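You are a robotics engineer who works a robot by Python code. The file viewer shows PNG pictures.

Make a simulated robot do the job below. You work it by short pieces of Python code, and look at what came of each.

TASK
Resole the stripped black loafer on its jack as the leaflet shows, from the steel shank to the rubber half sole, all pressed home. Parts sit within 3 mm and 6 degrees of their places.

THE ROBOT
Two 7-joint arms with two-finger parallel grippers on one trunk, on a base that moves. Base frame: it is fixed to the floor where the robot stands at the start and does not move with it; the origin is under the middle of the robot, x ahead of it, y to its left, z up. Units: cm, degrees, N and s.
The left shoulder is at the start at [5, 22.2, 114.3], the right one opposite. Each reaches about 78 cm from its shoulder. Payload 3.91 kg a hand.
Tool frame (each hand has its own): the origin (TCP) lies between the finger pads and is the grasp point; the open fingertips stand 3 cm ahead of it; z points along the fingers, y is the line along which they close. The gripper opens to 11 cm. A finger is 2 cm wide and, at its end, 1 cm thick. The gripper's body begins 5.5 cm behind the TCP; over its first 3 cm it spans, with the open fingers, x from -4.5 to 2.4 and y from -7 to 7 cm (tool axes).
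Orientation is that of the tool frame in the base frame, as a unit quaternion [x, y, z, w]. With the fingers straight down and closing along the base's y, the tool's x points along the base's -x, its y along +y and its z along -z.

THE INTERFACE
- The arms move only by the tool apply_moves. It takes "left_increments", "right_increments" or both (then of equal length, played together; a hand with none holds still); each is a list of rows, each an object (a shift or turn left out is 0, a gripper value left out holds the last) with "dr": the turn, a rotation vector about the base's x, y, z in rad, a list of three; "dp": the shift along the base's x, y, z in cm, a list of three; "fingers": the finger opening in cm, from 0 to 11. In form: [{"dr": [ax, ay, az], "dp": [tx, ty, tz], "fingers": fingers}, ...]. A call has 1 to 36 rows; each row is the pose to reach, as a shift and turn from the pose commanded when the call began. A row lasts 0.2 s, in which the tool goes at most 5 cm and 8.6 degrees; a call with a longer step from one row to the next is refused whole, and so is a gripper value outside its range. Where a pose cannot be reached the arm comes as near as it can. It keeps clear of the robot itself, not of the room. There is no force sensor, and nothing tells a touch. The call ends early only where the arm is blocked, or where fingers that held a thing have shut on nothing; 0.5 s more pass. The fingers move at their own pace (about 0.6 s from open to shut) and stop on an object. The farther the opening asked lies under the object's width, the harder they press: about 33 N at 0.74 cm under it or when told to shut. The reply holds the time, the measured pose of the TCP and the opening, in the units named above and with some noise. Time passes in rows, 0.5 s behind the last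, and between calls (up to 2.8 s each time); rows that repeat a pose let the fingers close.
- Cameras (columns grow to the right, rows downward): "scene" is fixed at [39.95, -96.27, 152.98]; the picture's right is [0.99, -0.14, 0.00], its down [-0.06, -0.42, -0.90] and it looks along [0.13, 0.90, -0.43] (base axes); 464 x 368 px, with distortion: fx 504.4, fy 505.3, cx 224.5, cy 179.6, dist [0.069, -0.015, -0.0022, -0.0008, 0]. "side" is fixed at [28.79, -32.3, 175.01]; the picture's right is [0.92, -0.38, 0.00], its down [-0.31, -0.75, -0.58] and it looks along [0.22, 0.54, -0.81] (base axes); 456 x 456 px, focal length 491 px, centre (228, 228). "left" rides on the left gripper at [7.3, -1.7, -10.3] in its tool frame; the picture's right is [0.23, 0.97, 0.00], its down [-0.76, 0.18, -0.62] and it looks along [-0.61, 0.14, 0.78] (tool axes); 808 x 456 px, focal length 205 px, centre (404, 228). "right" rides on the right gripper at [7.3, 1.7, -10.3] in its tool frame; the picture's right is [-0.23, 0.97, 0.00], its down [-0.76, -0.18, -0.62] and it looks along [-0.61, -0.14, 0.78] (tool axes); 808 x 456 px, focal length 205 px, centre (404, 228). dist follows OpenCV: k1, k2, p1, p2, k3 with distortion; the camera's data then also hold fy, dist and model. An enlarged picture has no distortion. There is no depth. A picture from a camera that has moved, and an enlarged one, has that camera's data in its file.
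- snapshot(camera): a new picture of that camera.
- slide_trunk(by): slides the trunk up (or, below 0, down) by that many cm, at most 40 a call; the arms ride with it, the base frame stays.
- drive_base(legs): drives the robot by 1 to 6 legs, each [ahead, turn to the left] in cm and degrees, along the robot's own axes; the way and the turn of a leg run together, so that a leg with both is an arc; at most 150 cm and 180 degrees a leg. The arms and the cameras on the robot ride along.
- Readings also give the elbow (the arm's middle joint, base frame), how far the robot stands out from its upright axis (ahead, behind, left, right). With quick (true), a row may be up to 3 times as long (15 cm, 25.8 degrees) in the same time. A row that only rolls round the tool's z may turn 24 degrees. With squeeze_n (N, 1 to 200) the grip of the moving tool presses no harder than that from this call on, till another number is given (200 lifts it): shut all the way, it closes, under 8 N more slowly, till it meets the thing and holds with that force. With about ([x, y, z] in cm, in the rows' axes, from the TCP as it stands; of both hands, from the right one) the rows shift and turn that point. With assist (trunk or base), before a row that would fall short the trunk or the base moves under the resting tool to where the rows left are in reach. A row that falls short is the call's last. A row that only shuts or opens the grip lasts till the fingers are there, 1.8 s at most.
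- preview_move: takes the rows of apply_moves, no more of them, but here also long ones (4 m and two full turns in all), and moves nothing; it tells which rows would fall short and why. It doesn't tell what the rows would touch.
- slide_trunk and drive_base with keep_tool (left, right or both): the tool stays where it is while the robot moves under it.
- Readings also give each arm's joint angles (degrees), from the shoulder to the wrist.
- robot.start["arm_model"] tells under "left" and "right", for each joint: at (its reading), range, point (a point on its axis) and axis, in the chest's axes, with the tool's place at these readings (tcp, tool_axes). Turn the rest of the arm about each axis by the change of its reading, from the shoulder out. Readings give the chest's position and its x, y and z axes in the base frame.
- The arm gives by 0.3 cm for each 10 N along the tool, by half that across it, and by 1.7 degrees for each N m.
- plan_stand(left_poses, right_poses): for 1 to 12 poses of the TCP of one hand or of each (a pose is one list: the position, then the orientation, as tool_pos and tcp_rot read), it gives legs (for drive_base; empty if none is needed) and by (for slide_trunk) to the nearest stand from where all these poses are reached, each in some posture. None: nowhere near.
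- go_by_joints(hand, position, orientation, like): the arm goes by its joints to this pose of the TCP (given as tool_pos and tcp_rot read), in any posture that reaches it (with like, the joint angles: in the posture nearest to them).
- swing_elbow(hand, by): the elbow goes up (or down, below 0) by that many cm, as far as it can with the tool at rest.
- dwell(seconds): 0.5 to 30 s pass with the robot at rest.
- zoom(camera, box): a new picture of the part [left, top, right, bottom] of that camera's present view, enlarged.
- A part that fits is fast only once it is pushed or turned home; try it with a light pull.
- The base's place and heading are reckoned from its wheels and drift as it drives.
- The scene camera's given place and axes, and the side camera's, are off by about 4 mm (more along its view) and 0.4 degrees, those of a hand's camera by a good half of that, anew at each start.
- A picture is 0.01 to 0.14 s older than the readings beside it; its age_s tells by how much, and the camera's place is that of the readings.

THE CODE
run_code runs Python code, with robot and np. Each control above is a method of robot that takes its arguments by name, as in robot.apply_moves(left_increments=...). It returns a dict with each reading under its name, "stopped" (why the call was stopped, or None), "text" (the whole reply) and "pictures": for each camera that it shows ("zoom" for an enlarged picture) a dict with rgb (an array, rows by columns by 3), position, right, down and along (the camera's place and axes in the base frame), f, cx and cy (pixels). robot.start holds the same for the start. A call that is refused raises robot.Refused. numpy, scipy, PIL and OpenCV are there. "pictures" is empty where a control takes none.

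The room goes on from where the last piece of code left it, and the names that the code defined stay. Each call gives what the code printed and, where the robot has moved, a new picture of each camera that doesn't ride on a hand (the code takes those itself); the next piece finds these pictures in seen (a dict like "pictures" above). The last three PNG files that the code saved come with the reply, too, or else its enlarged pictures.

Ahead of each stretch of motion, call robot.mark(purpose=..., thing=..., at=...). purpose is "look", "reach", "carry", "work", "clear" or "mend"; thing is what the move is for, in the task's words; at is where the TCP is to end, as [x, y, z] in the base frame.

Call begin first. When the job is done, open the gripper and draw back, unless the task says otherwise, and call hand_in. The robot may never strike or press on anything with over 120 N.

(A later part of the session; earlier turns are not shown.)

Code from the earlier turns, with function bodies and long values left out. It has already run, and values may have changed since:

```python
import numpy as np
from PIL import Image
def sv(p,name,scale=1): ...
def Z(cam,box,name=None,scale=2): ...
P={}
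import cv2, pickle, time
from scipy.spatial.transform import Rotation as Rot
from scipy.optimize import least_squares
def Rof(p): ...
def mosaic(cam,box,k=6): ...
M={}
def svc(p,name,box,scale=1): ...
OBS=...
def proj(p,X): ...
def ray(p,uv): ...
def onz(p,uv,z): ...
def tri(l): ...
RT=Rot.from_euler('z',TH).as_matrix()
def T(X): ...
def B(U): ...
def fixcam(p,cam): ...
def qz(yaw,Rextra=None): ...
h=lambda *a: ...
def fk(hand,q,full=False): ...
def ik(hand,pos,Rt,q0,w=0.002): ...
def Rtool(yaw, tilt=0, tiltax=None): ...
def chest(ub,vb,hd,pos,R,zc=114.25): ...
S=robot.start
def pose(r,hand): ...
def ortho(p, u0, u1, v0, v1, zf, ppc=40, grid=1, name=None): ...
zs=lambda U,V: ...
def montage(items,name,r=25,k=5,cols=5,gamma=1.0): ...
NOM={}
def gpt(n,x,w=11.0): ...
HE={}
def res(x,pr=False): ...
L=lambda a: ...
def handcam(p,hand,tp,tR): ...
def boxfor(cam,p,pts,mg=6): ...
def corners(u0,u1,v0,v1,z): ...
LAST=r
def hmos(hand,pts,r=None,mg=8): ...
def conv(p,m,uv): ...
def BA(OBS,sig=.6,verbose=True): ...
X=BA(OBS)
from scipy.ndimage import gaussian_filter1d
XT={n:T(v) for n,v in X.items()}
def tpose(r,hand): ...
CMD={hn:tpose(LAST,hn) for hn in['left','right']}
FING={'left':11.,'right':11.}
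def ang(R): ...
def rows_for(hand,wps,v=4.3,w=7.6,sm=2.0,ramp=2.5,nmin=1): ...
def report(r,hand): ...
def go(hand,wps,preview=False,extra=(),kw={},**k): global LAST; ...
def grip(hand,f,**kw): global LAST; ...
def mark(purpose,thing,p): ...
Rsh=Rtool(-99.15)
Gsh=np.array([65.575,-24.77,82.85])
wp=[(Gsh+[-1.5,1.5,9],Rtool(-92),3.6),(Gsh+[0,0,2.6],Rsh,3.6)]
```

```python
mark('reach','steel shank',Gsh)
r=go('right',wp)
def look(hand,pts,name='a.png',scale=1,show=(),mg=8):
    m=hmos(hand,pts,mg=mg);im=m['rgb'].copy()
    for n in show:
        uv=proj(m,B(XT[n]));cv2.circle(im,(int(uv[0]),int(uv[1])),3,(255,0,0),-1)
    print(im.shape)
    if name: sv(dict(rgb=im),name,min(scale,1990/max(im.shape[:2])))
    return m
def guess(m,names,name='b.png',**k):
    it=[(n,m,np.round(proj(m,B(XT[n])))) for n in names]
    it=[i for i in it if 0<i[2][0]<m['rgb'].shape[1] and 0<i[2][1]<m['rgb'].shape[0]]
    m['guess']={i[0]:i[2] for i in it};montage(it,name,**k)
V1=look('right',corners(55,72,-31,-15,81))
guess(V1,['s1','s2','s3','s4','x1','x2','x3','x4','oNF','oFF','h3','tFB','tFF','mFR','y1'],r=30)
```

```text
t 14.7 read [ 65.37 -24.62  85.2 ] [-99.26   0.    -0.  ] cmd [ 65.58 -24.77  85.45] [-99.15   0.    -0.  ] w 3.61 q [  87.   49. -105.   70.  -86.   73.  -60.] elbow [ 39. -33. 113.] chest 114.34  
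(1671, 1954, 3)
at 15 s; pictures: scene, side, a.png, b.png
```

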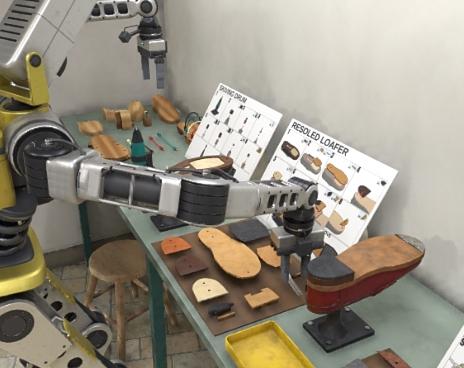

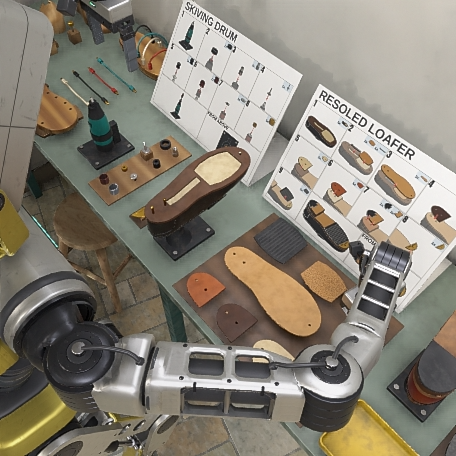

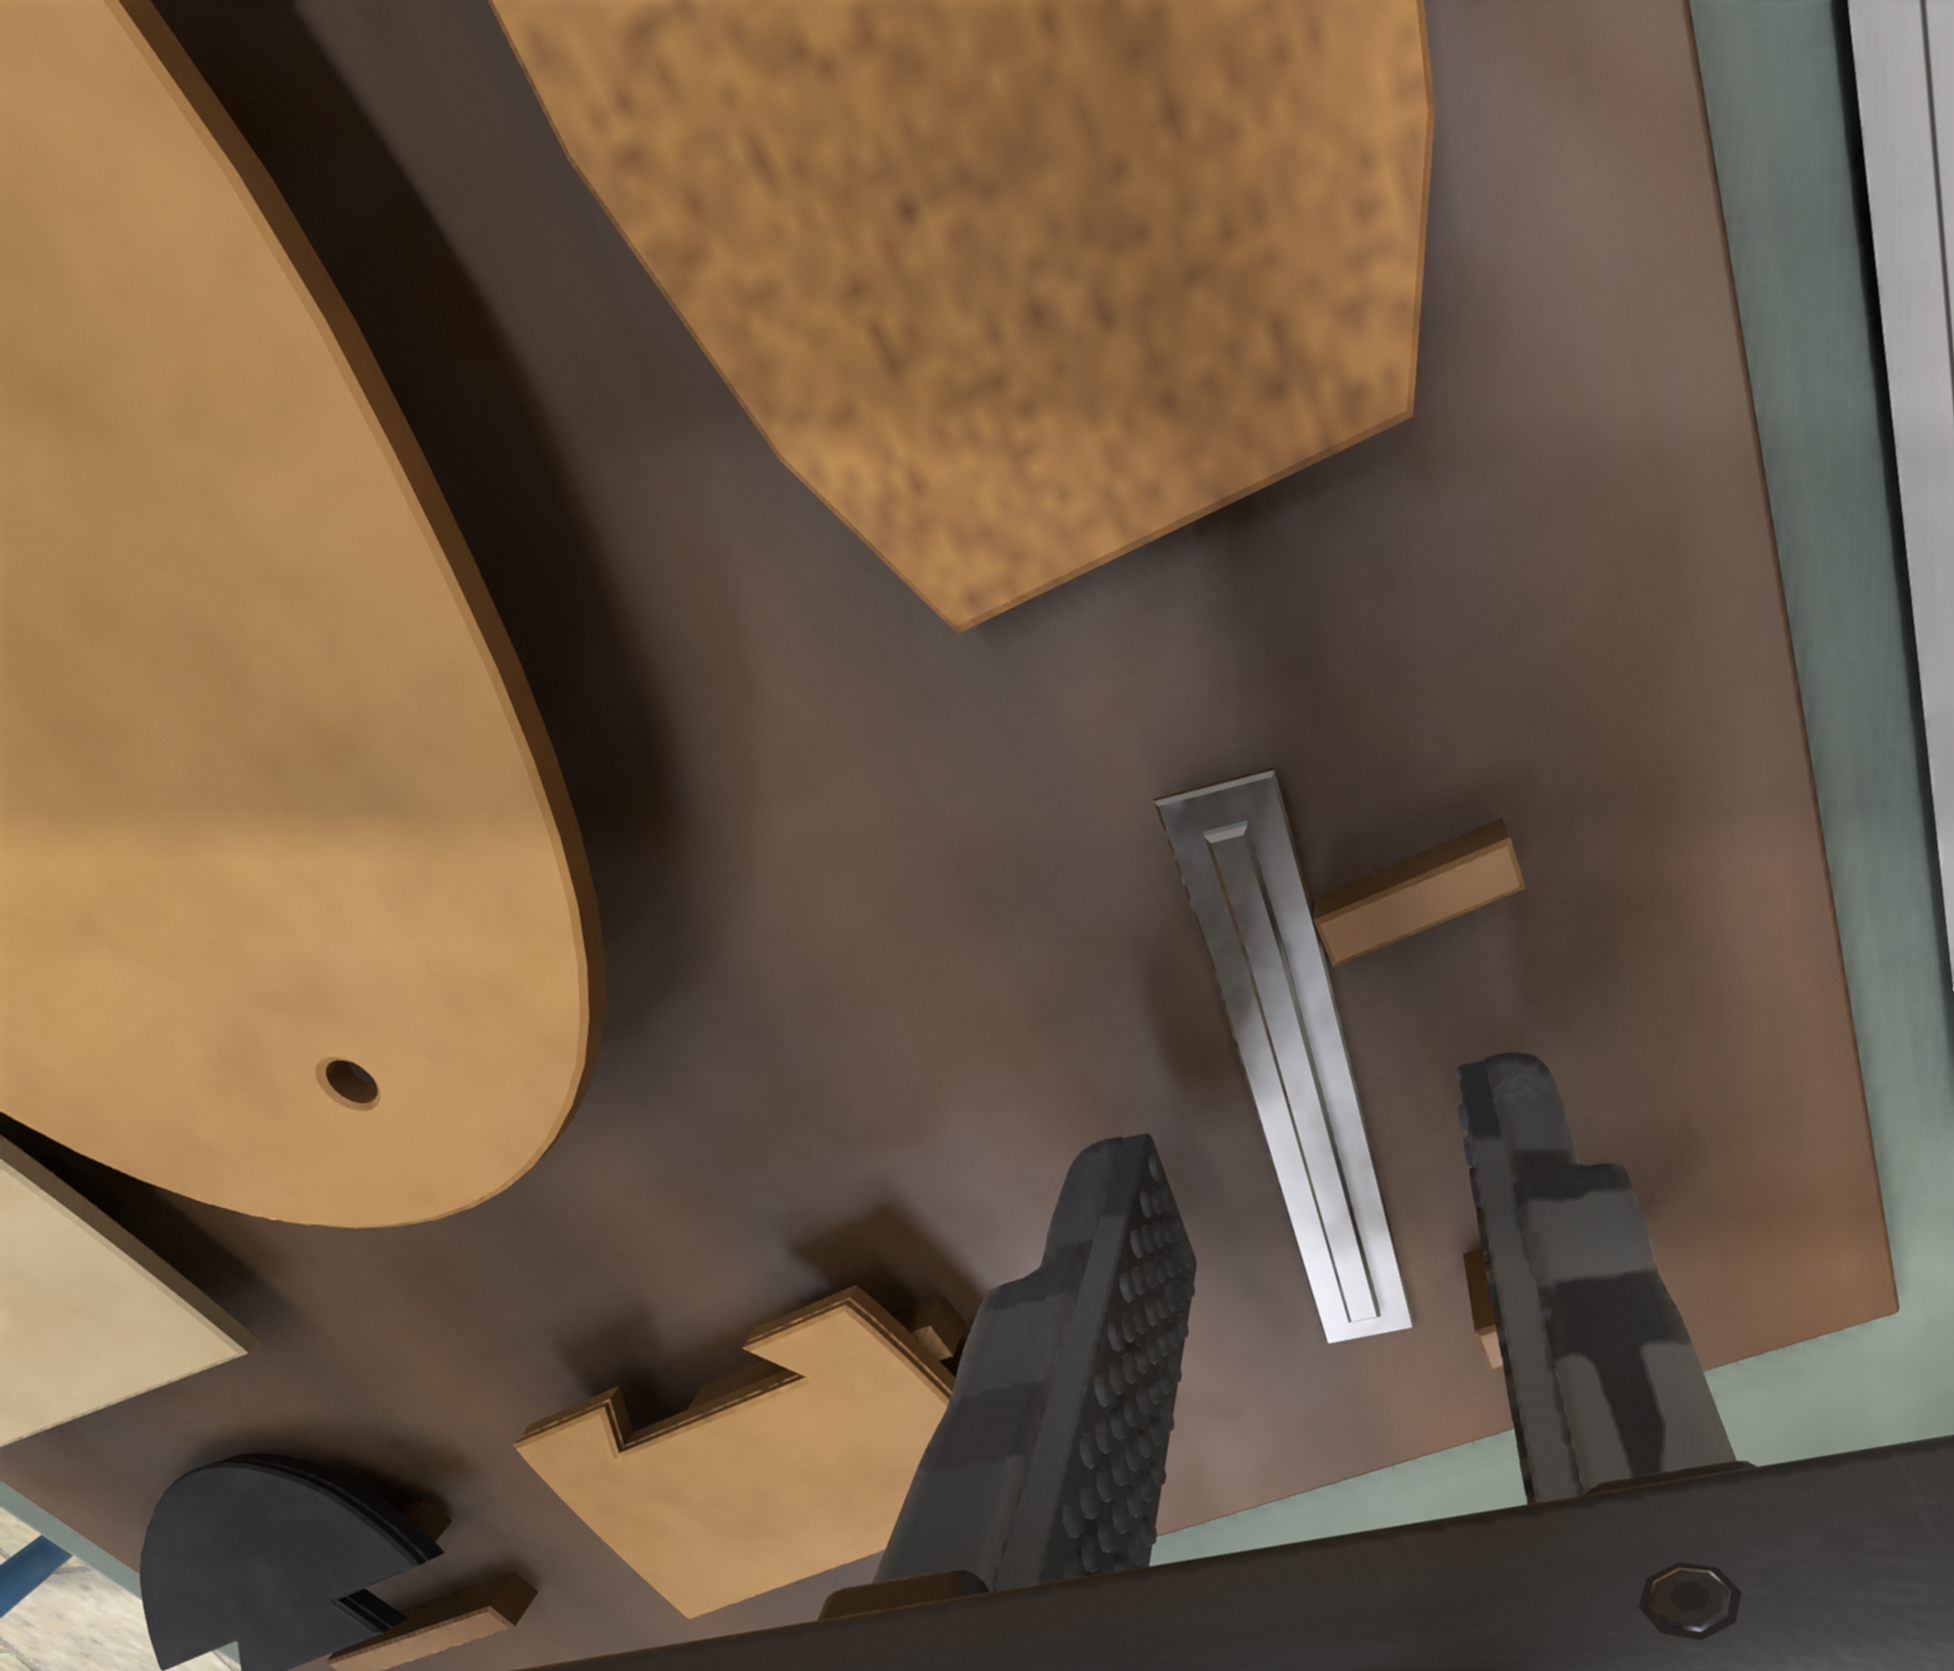

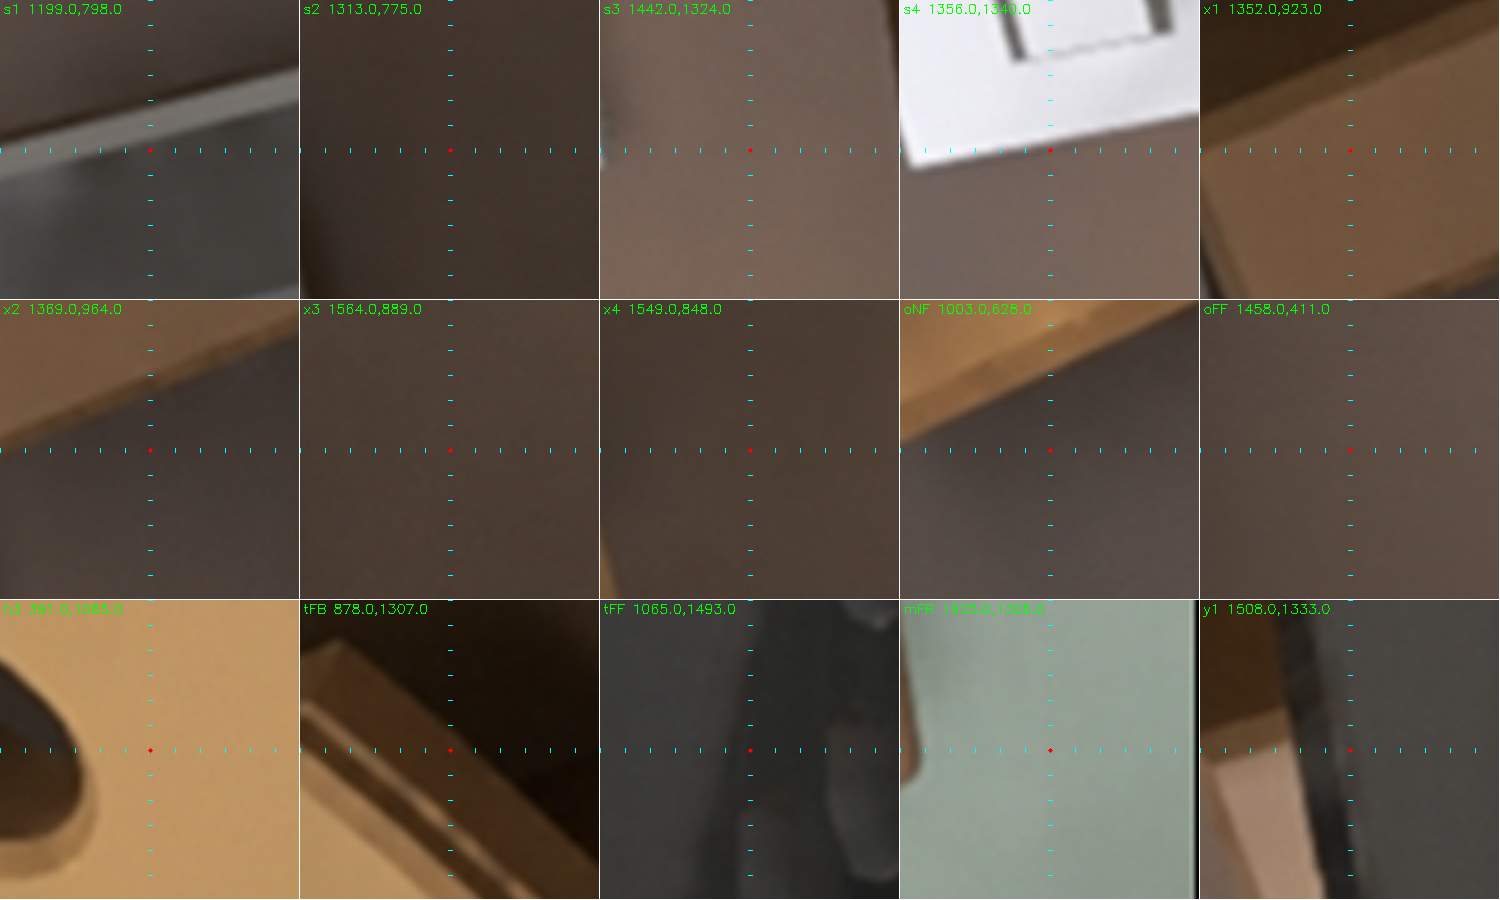

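```python
def read_from_pic(m,hand):
    R=Rof(m).T@NOM[hand][1];p=m['position']-R@NOM[hand][0];return T(p),RT.T@R
def toolof(m):
    hand=m['hand'];Rt=m['R'].T@HE[hand][1];return T(m['C']-Rt@HE[hand][0]),RT.T@Rt
def pnp(m,obs,sr=1.0,sX=.02,quiet=False):
    names=list(obs);Xs=B(np.array([XT[n] for n in names]));uv=np.array([obs[n] for n in names],float)
    sg=np.hypot(.8,sX*m['f']/((Xs-m['C0'])@m['R0'][2]))[:,None]
    def res(x):
        m['C']=m['C0']+x[:3];m['R']=m['R0']@cv2.Rodrigues(x[3:])[0].T
        return np.r_[((proj(m,Xs)-uv)/sg).ravel(),x[:3]/1.0,x[3:]/np.radians(sr)]
    r=least_squares(res,np.zeros(6));r=least_squares(res,r.x,loss='soft_l1');res(r.x)
    m['obs']=obs;p,R=toolof(m);pr,Rr=read_from_pic(m,m['hand'])
    if not quiet: print({n:e.round(1).tolist() for n,e in zip(names,uv-proj(m,Xs))})
    print('PnP',p.round(3),ang(R),'tip',(p+3*R[:,2]).round(3),'| read',pr.round(2),ang(Rr),'| diff',(p-pr).round(2),'| vs cmd',(p-CMD[m['hand']][0]).round(2))
    return p,R
o=dict(s1=(1157,805),s2=(1275,776),s3=(1412,1327),s4=(1328,1343),x1=(1317,922),x2=(1336,962),x3=(1522,886),x4=(1508,841),oNF=(959,628),oFF=(1410,413),h3=(348,1083),tFB=(846,1303),tNB=(517,1445),tNF=(689,1618),mFR=(1898,1310),cF=(248,1351),qF=(433,1565),qnF=(333,1601),qnN=(238,1641),w1=(491,1607),w2=(514,1626))
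p,R=pnp(V1,o)
```

```text
{'s1': [-2.7, 7.1], 's2': [2.3, 1.2], 's3': [-1.9, 0.5], 's4': [0.1, 0.2], 'x1': [2.5, -0.5], 'x2': [4.6, -2.2], 'x3': [-2.9, -2.4], 'x4': [-1.3, -6.5], 'oNF': [-0.7, 0.1], 'oFF': [2.9, 1.4], 'h3': [-4.2, 0.5], 'tFB': [-0.2, -5.0], 'tNB': [-0.7, 4.4], 'tNF': [0.4, 0.4], 'mFR': [-0.1, 1.1], 'cF': [2.7, -1.4], 'qF': [14.5, 0.7], 'qnF': [-5.6, 1.0], 'qnN': [-0.6, 0.4], 'w1': [3.1, -5.2], 'w2': [-0.4, -0.7]}
PnP [ 65.781 -24.834  85.206] [-99.33  -0.09   0.64] tip [ 65.786 -24.801  82.206] | read [ 65.28 -24.65  85.39] [-99.32  -0.03  -0.03] | diff [ 0.51 -0.18 -0.19] | vs cmd [ 0.21 -0.06 -0.24]
at 15 s; pictures: none, as the robot has not moved
```

```python
def fmos(cam,pts,mg=6): return fixcam(mosaic(cam,boxfor(cam,M[cam],pts,mg)),cam)
def over(m,pts,name,k=2,lines=(),gamma=1):
    im=cv2.resize(m['rgb'],None,fx=k,fy=k,interpolation=cv2.INTER_CUBIC)
    if gamma!=1: im=(255*(im/255.)**gamma).astype(np.uint8)
    for q in pts:
        uv=proj(m,B(q))*k-.5;cv2.circle(im,(int(uv[0]*16),int(uv[1]*16)),28,(255,0,0),-1,cv2.LINE_AA,4)
    for ln in lines:
        uv=proj(m,B(ln))*k-.5;cv2.polylines(im,[(uv*16).astype(np.int32)],False,(0,255,255),1,cv2.LINE_AA,4)
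    if name: Image.fromarray(im).save(name)
    return im
def tips(p,R,w): return [p+R@[sx*.96,sy*w/2,3] for sx in(-1,1) for sy in(-1,1)]
s=fmos('scene',corners(62,70,-29,-20,81));over(s,tips(p,R,3.6)+[XT[n] for n in['s1','s2','s3','s4']],'a.png',3,gamma=.7)
montage([('t',V1,proj(V1,B(q))) for q in tips(p,R,3.6)],'b.png',r=30,gamma=.6)
```

```text
at 15 s; pictures: a.png, b.png
```

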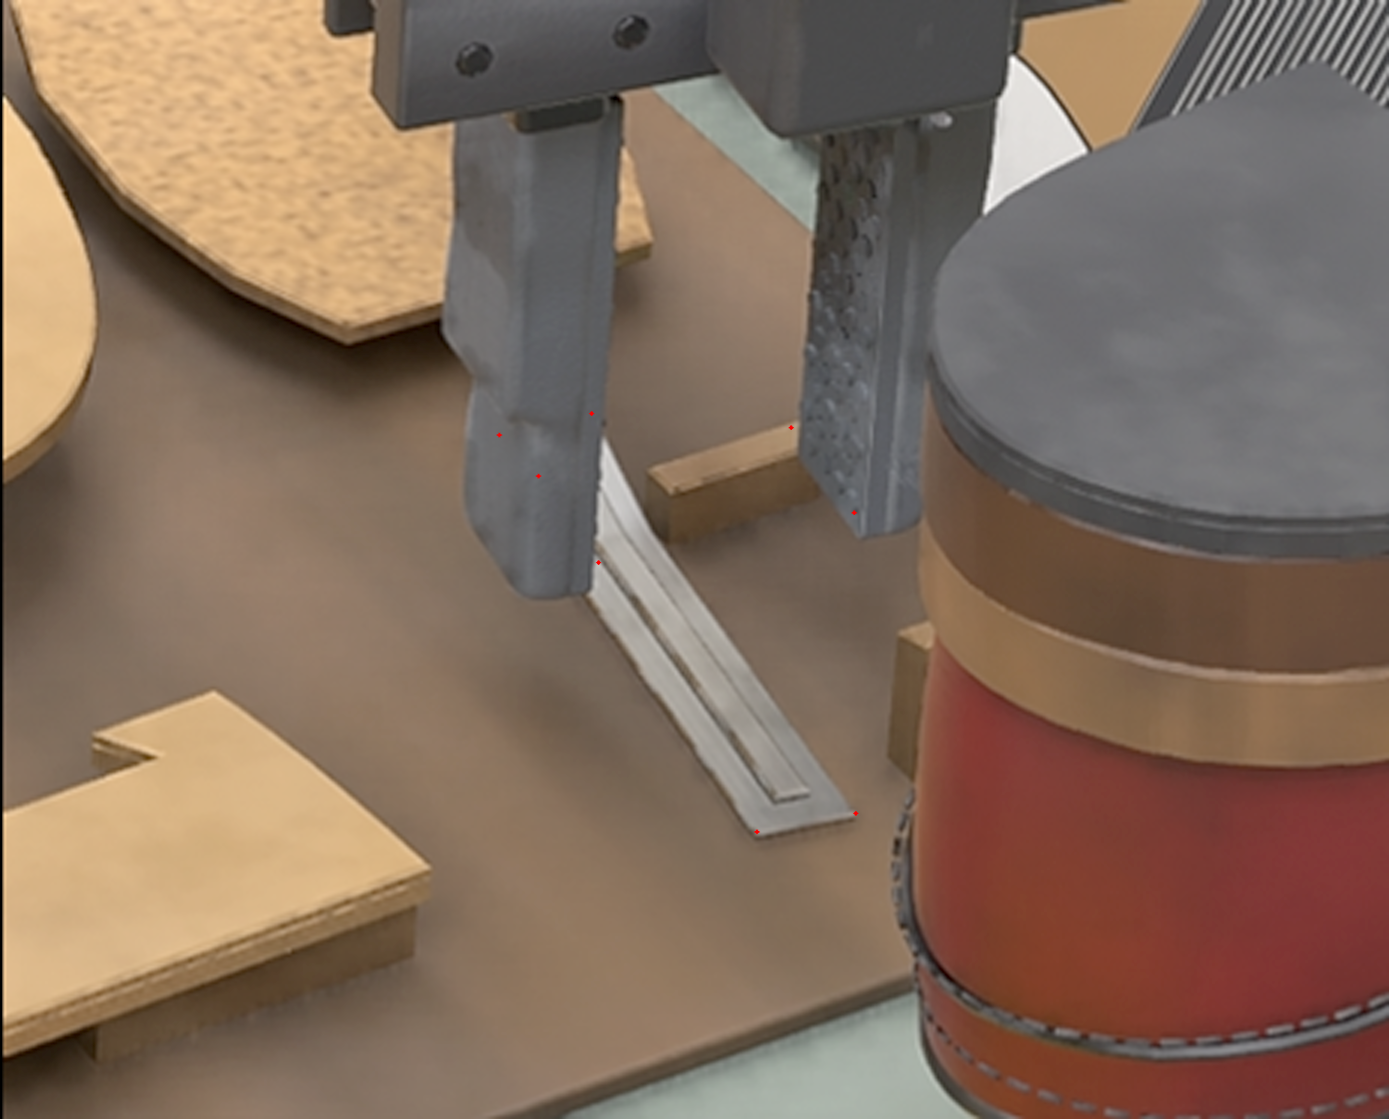

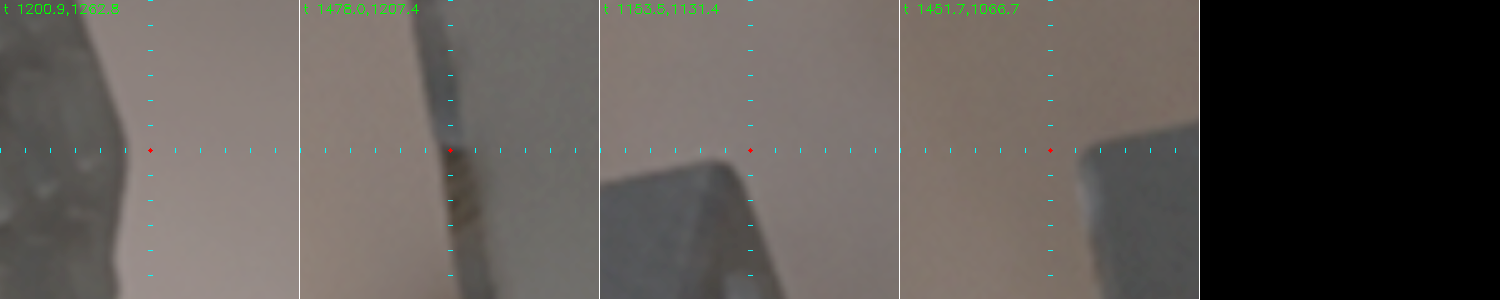

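```python
for a_,b_ in [((1197,1262),(593/3,596/3)),((1456.5,1065.5),(800/3,457/3))]:
    Xx=tri([(V1,a_),(s,b_)]);q=R.T@(T(Xx)-p);print(T(Xx).round(3),q.round(3),(proj(s,Xx)-b_).round(1),(q[2]-HE['right'][0][2])/(3-HE['right'][0][2]))
```

```text
[ 63.681 -25.62   81.838] [-1.154 -1.945  3.355] [-0.1 -0. ] 1.0268088037416012
[ 67.748 -24.318  81.849] [0.79  1.857 3.366] [-0.4  0. ] 1.0276575996953419
at 15 s; pictures: none, as the robot has not moved
```

```python
HE0=dict(HE);SC=1.024;tp3=np.array([0,0,3.])
HE={k:(tp3+SC*(v[0]-tp3),v[1]) for k,v in HE0.items()}
p,R=toolof(V1);print(p,ang(R))
CMD['right']=(p,R)
sh={n:T(onz(V1,o[n],z)) for n,z in dict(s1=80.55,s2=80.55,s3=80.04,s4=80.04).items()};print(sh)
Gsh=np.r_[np.mean(list(sh.values()),0)[:2],82.85];d=sh['s3']+sh['s4']-sh['s1']-sh['s2'];ysh=np.degrees(np.arctan2(d[1],d[0]));print(Gsh,ysh)
r=go('right',[(Gsh,Rtool(ysh),2.2)],v=1.0)
V2=look('right',corners(55,72,-31,-17,81))
```

```text
[ 65.71001079 -24.99267391  84.88619589] [-99.33  -0.09   0.64]
{'s1': array([ 65.5311962 , -20.61778668,  80.55      ]), 's2': array([ 66.89620402, -20.85469305,  80.55      ]), 's3': array([ 65.56495799, -28.9435333 ,  80.04      ]), 's4': array([ 64.24006646, -28.73120853,  80.04      ])}
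[ 65.55810617 -24.78680539  82.85      ] -99.19373500070346
t 16.0 read [ 65.28 -24.44  83.48] [-98.68   0.04  -0.16] cmd [ 65.56 -24.79  82.85] [-99.19   0.    -0.  ] w 2.19 q [  85.   48. -106.   68.  -86.   71.  -60.] elbow [ 39. -33. 112.] chest 114.34  
(1715, 1886, 3)
at 16 s; pictures: scene, side, a.png
```

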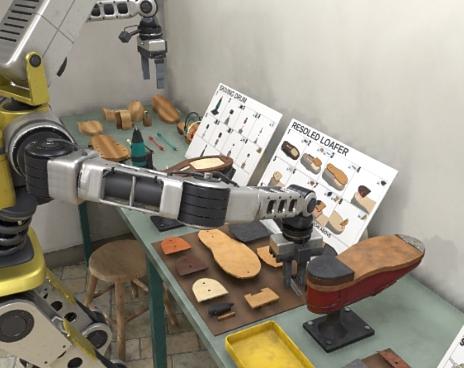

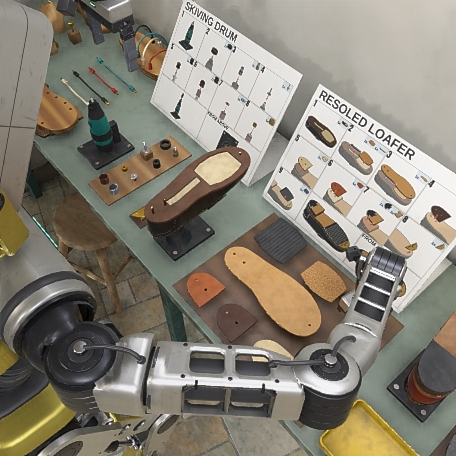

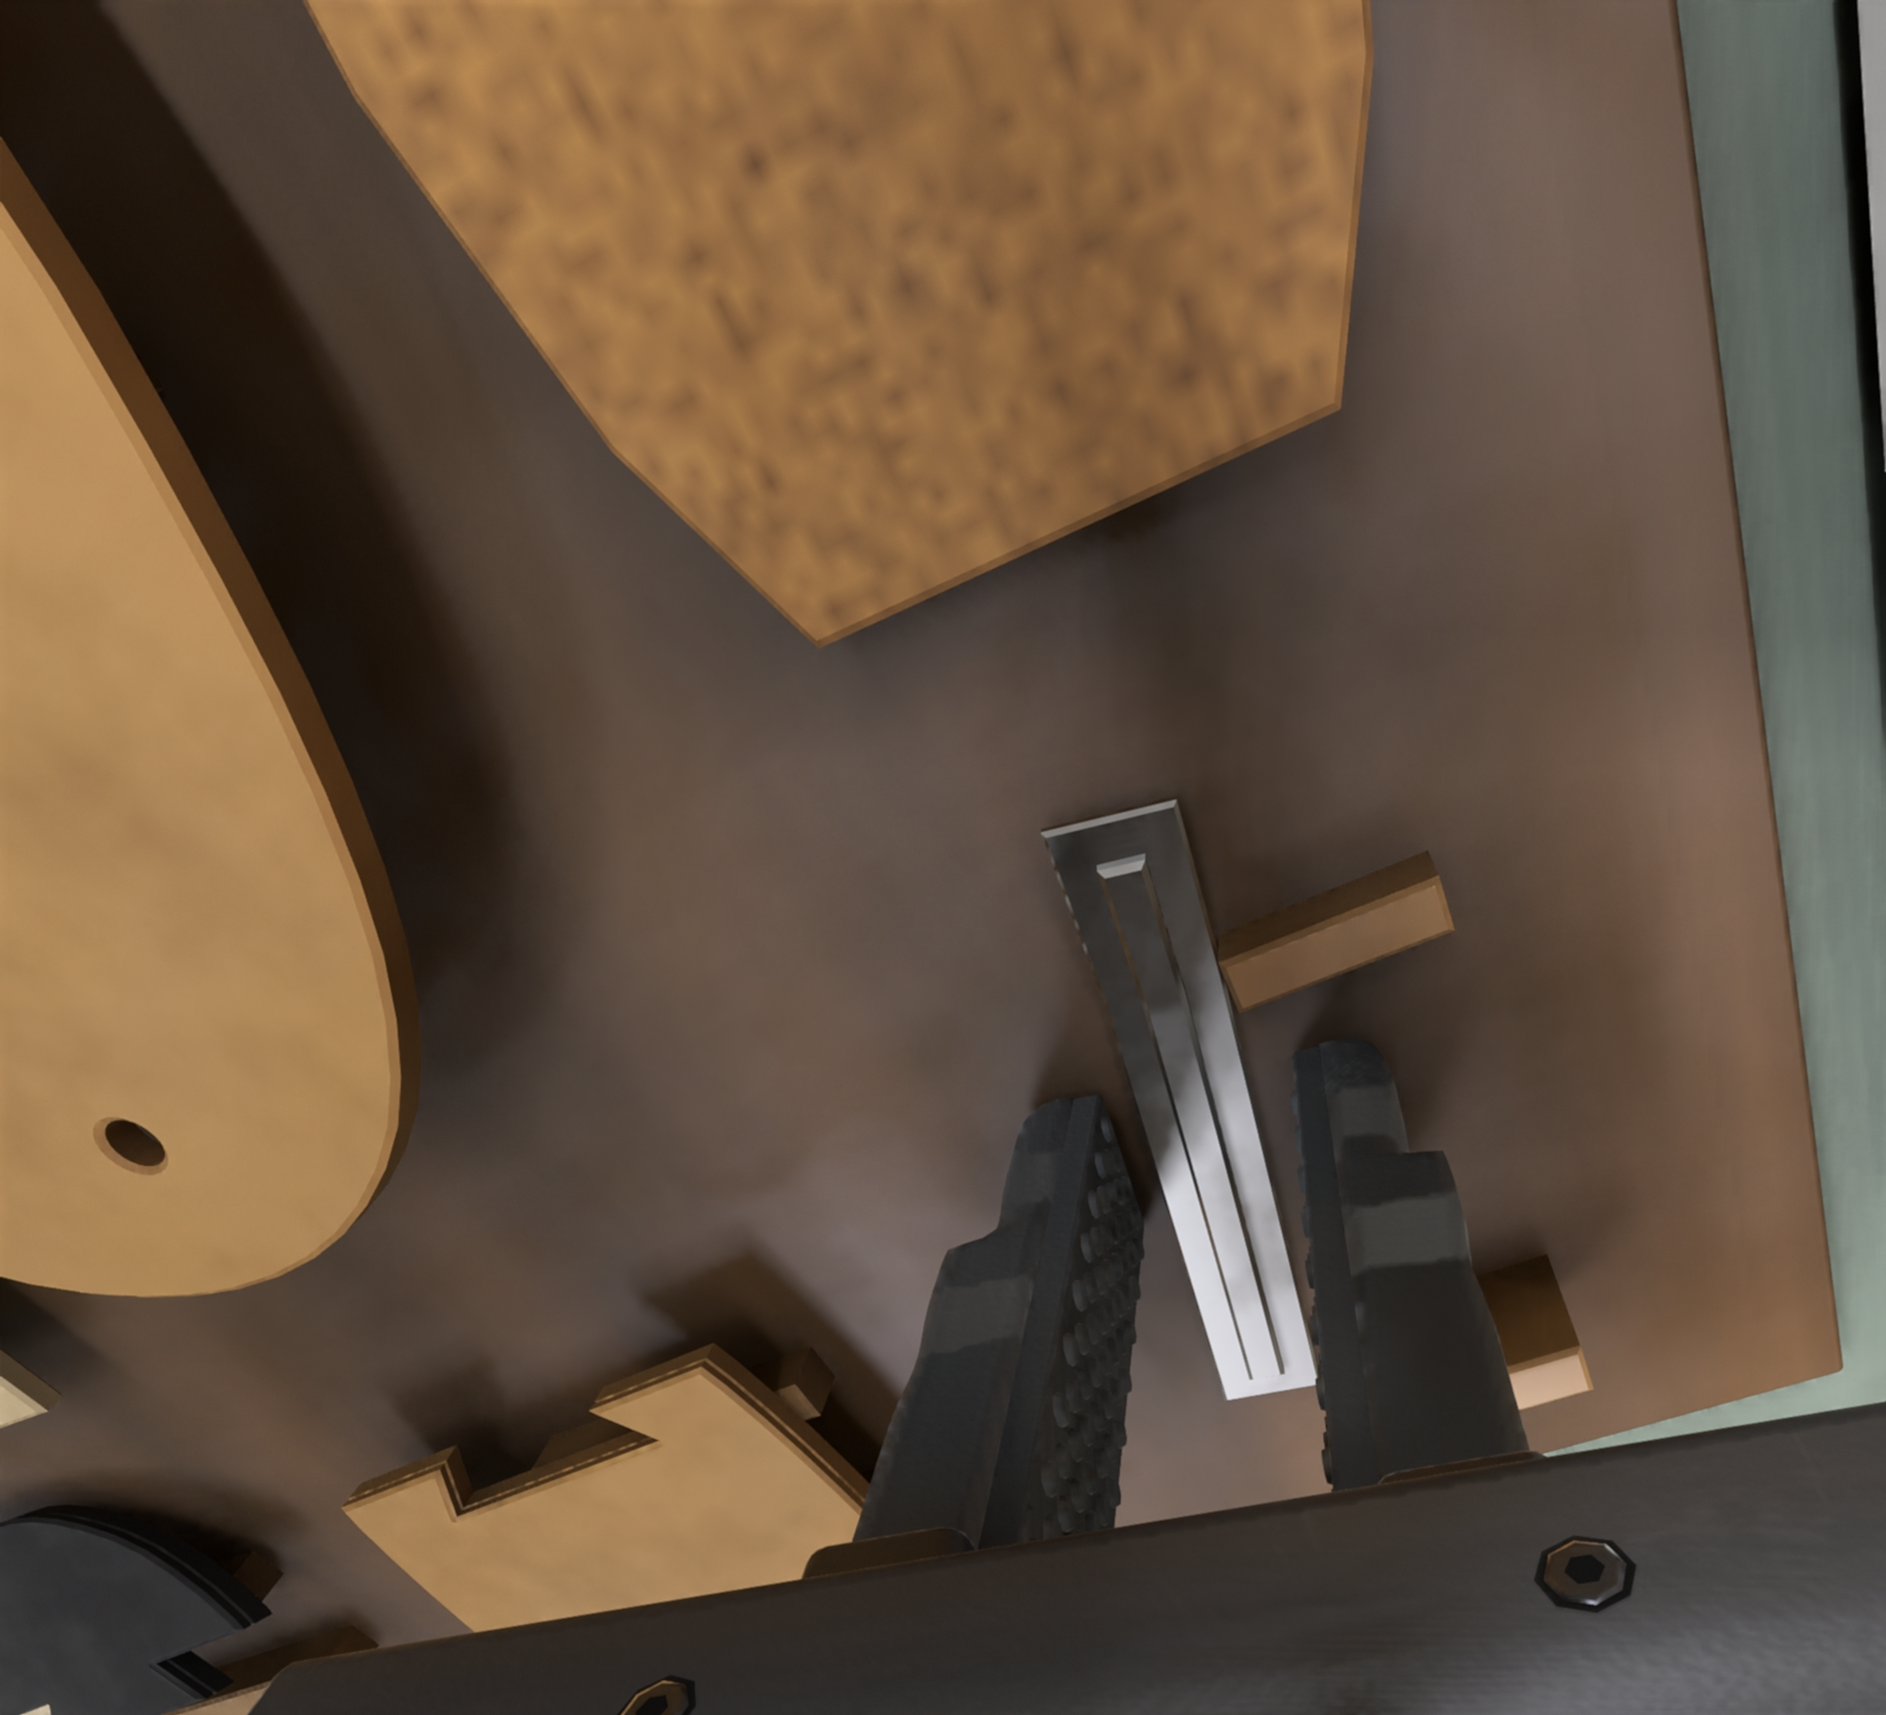

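```python
REF=[V1]
for k in ['left','right','right2','right3','left3']: M[k]['obs']=OBS[k];REF.append(M[k])
def gray(m):
    if 'g' not in m: m['g']=cv2.GaussianBlur(m['rgb'].astype(np.float32),(0,0),.8)
    return m['g']
def match(m,n,ref,search,rad=.4):
    Xb=B(XT[n]);uv=proj(m,Xb);dep=(Xb-m['C'])@m['R'][2]
    if dep<1: return None
    r=int(np.clip(rad*m['f']/dep,12,45));c=np.floor(uv).astype(int);H,W=m['rgb'].shape[:2]
    if not(r<c[0]<W-r and r<c[1]<H-r): return None
    gx,gy=np.meshgrid(np.arange(-r,r+1),np.arange(-r,r+1));G=np.stack([gx+c[0]+.5,gy+c[1]+.5],-1)
    q=(proj(ref,onz(m,G,Xb[2]))-.5).astype(np.float32)
    t=cv2.remap(gray(ref),q[...,0],q[...,1],cv2.INTER_LINEAR,borderMode=cv2.BORDER_REPLICATE)
    x0=max(0,c[0]-r-search);y0=max(0,c[1]-r-search);win=gray(m)[y0:c[1]+r+search+1,x0:c[0]+r+search+1]
    sc=cv2.matchTemplate(win,t,cv2.TM_CCOEFF_NORMED);_,mx,_,(x,y)=cv2.minMaxLoc(sc)
    if x in(0,sc.shape[1]-1) or y in(0,sc.shape[0]-1): return None
    f=lambda a,b,c:.5*(a-c)/(a-2*b+c-1e-9)
    return uv+np.array([x0+x+f(*sc[y,x-1:x+2])+r-c[0],y0+y+f(*sc[y-1:y+2,x])+r-c[1]]),mx
def setpose(m,p,R):
    hand=m['hand'];m['C']=B(p+R@HE[hand][0]);m['R']=HE[hand][1]@(RT@R).T;m['C0']=m['C'].copy();m['R0']=m['R'].copy()
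def auto(m,names,init=None,thr=.85,sr=.7,search=50,name='b.png',refs=None):
    setpose(m,*(init or CMD[m['hand']]))
    for s_ in (search,12,6):
        obs={};scs={}
        for n in names:
            Xb=B(XT[n]);u=lambda a:a/np.linalg.norm(a)
            rs=[r for r in (refs or REF) if n in r['obs'] and r is not m]
            if not rs: continue
            ref=min(rs,key=lambda r:np.linalg.norm(u(r['C']-Xb)-u(m['C']-Xb))+.006*np.linalg.norm(r['C']-Xb))
            a=match(m,n,ref,s_)
            if a and a[1]>thr: obs[n]=a[0];scs[n]=round(a[1],2)
        if len(obs)<3: print('too few',obs);return None
        import io,contextlib
        with contextlib.redirect_stdout(io.StringIO()) if s_!=6 else contextlib.nullcontext(): out=pnp(m,obs,sr=sr,sX=.01)
    if name: montage([(n+' %.2f'%scs[n],m,proj(m,B(XT[n]))) for n in obs],name,r=30,k=4,cols=6)
    return out
p,R=auto(V2,list(V1['obs']))
s=fmos('scene',corners(62,70,-29,-20,81));over(s,tips(p,R,2.4),'a.png',3,gamma=.7);
```

```text
{'s2': [0.5, -0.2], 's3': [-0.0, 0.3], 's4': [-0.3, 0.2], 'x1': [-0.0, -1.4], 'x2': [0.8, 3.5], 'x3': [0.8, -0.7], 'x4': [0.0, -0.2], 'oNF': [0.0, 0.0], 'oFF': [-1.1, 0.5], 'h3': [-0.2, 0.1], 'tFB': [-0.3, -0.7], 'tNB': [-0.8, 0.9], 'mFR': [-0.3, 0.0], 'cF': [0.2, -0.0], 'qF': [1.2, -2.0], 'qnF': [-0.3, 0.5]}
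PnP [ 65.652 -24.829  82.967] [-98.81  -0.02   0.22] tip [ 65.654 -24.818  79.967] | read [ 65.34 -24.41  83.5 ] [-98.74   0.12  -0.35] | diff [ 0.31 -0.42 -0.53] | vs cmd [ 0.09 -0.04  0.12]
at 16 s; pictures: b.png, a.png
```

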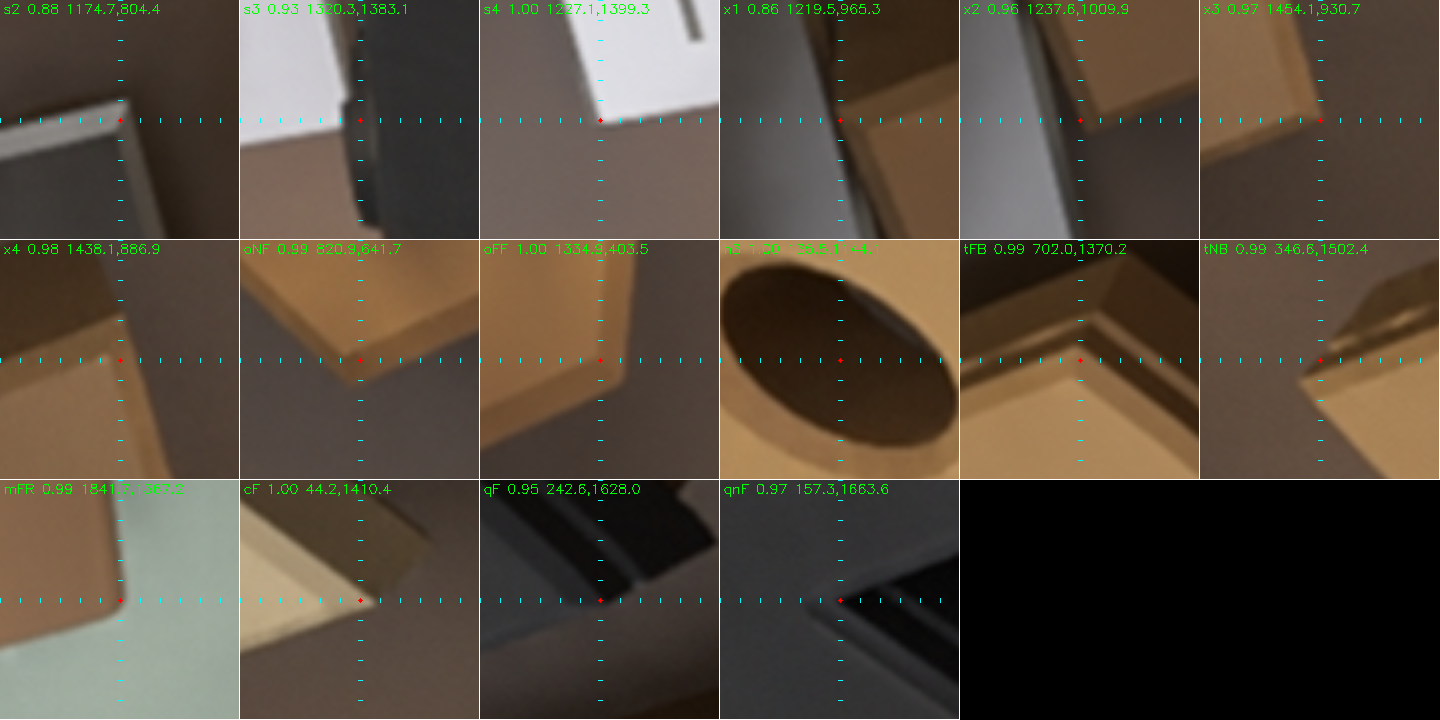

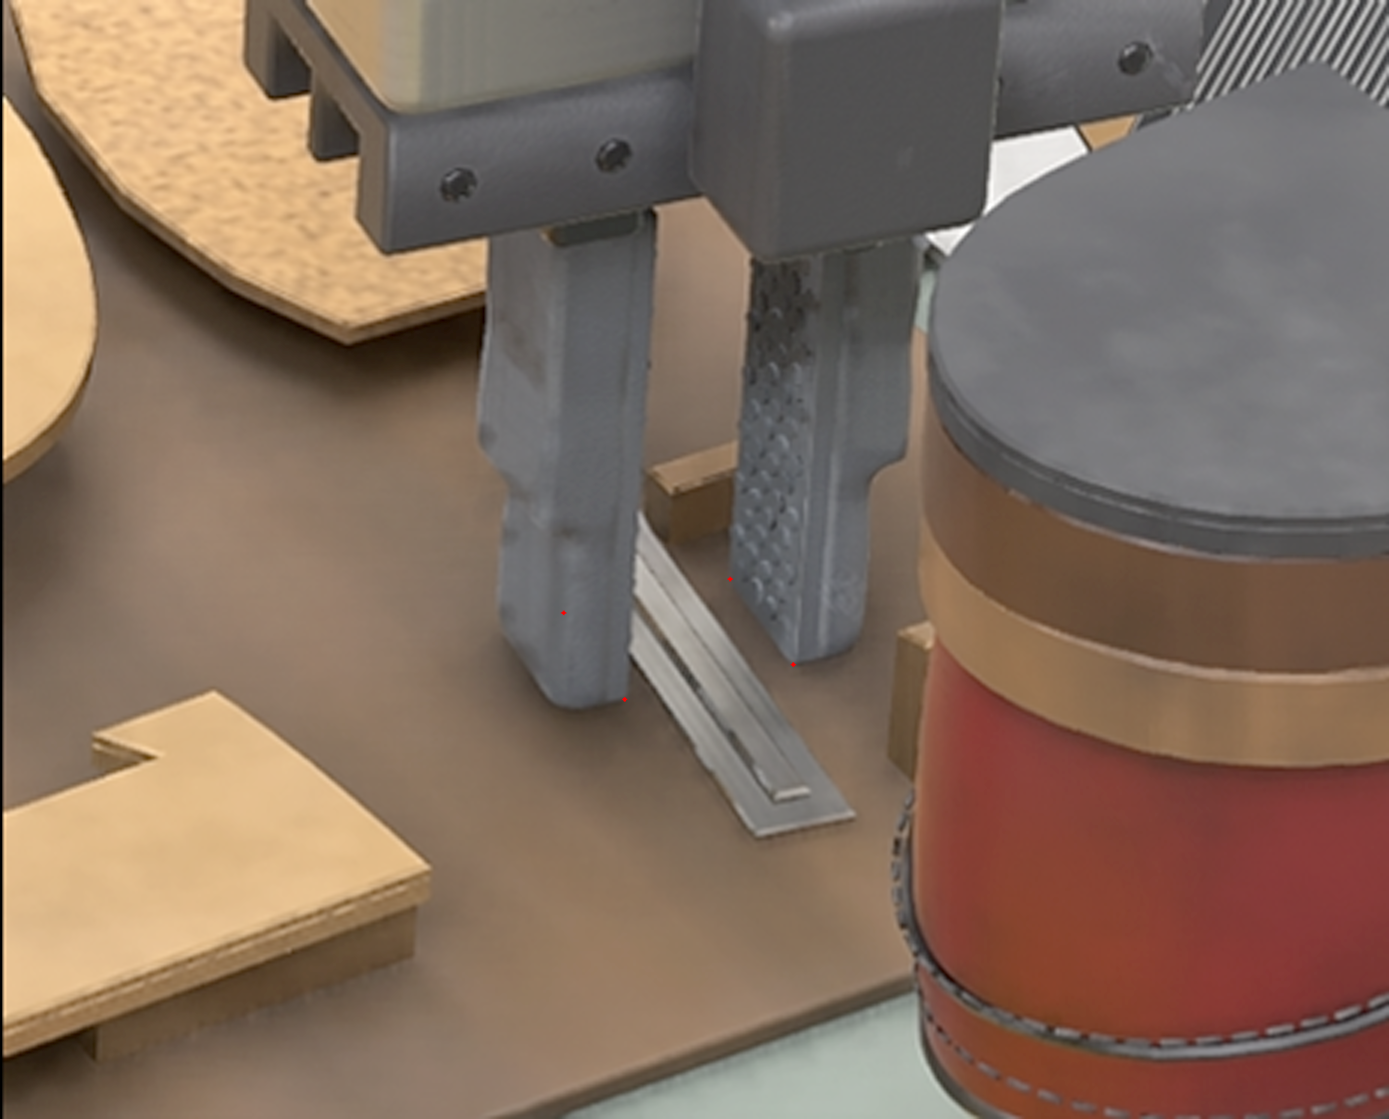

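```python
r=go('right',[(Gsh+[-.03,0,-.12],)],extra=[0])
V3=look('right',corners(55,72,-31,-17,81))
p,R=auto(V3,[n for n in V1['obs'] if n[0]!='s'],name=None)
s=fmos('scene',corners(62,70,-29,-20,81));over(s,tips(p,R,1.5),'b.png',3,gamma=.7);
```

```text
t 16.7 read [ 65.26 -24.4   83.48] [-98.68   0.31  -0.59] cmd [ 65.53 -24.79  82.73] [-99.19   0.    -0.  ] w 1.28 q [  85.   48. -106.   68.  -86.   71.  -60.] elbow [ 40. -32. 112.] chest 114.34  
(1712, 1885, 3)
{'x3': [0.7, -0.5], 'x4': [0.3, 0.0], 'oNF': [0.2, 0.2], 'oFF': [-0.7, 0.4], 'h3': [-0.2, 0.2], 'tFB': [-0.1, -0.7], 'tNB': [-0.9, 1.1], 'mFR': [-0.0, 0.1], 'cF': [0.3, -0.0], 'qF': [1.3, -2.2], 'qnF': [-0.7, 0.4]}
PnP [ 65.633 -24.788  82.978] [-98.8    0.08  -0.19] tip [ 65.629 -24.798  79.978] | read [ 65.27 -24.38  83.52] [-98.79   0.2   -0.73] | diff [ 0.36 -0.41 -0.54] | vs cmd [ 0.1  -0.    0.25]
at 17 s; pictures: scene, side, a.png, b.png
```

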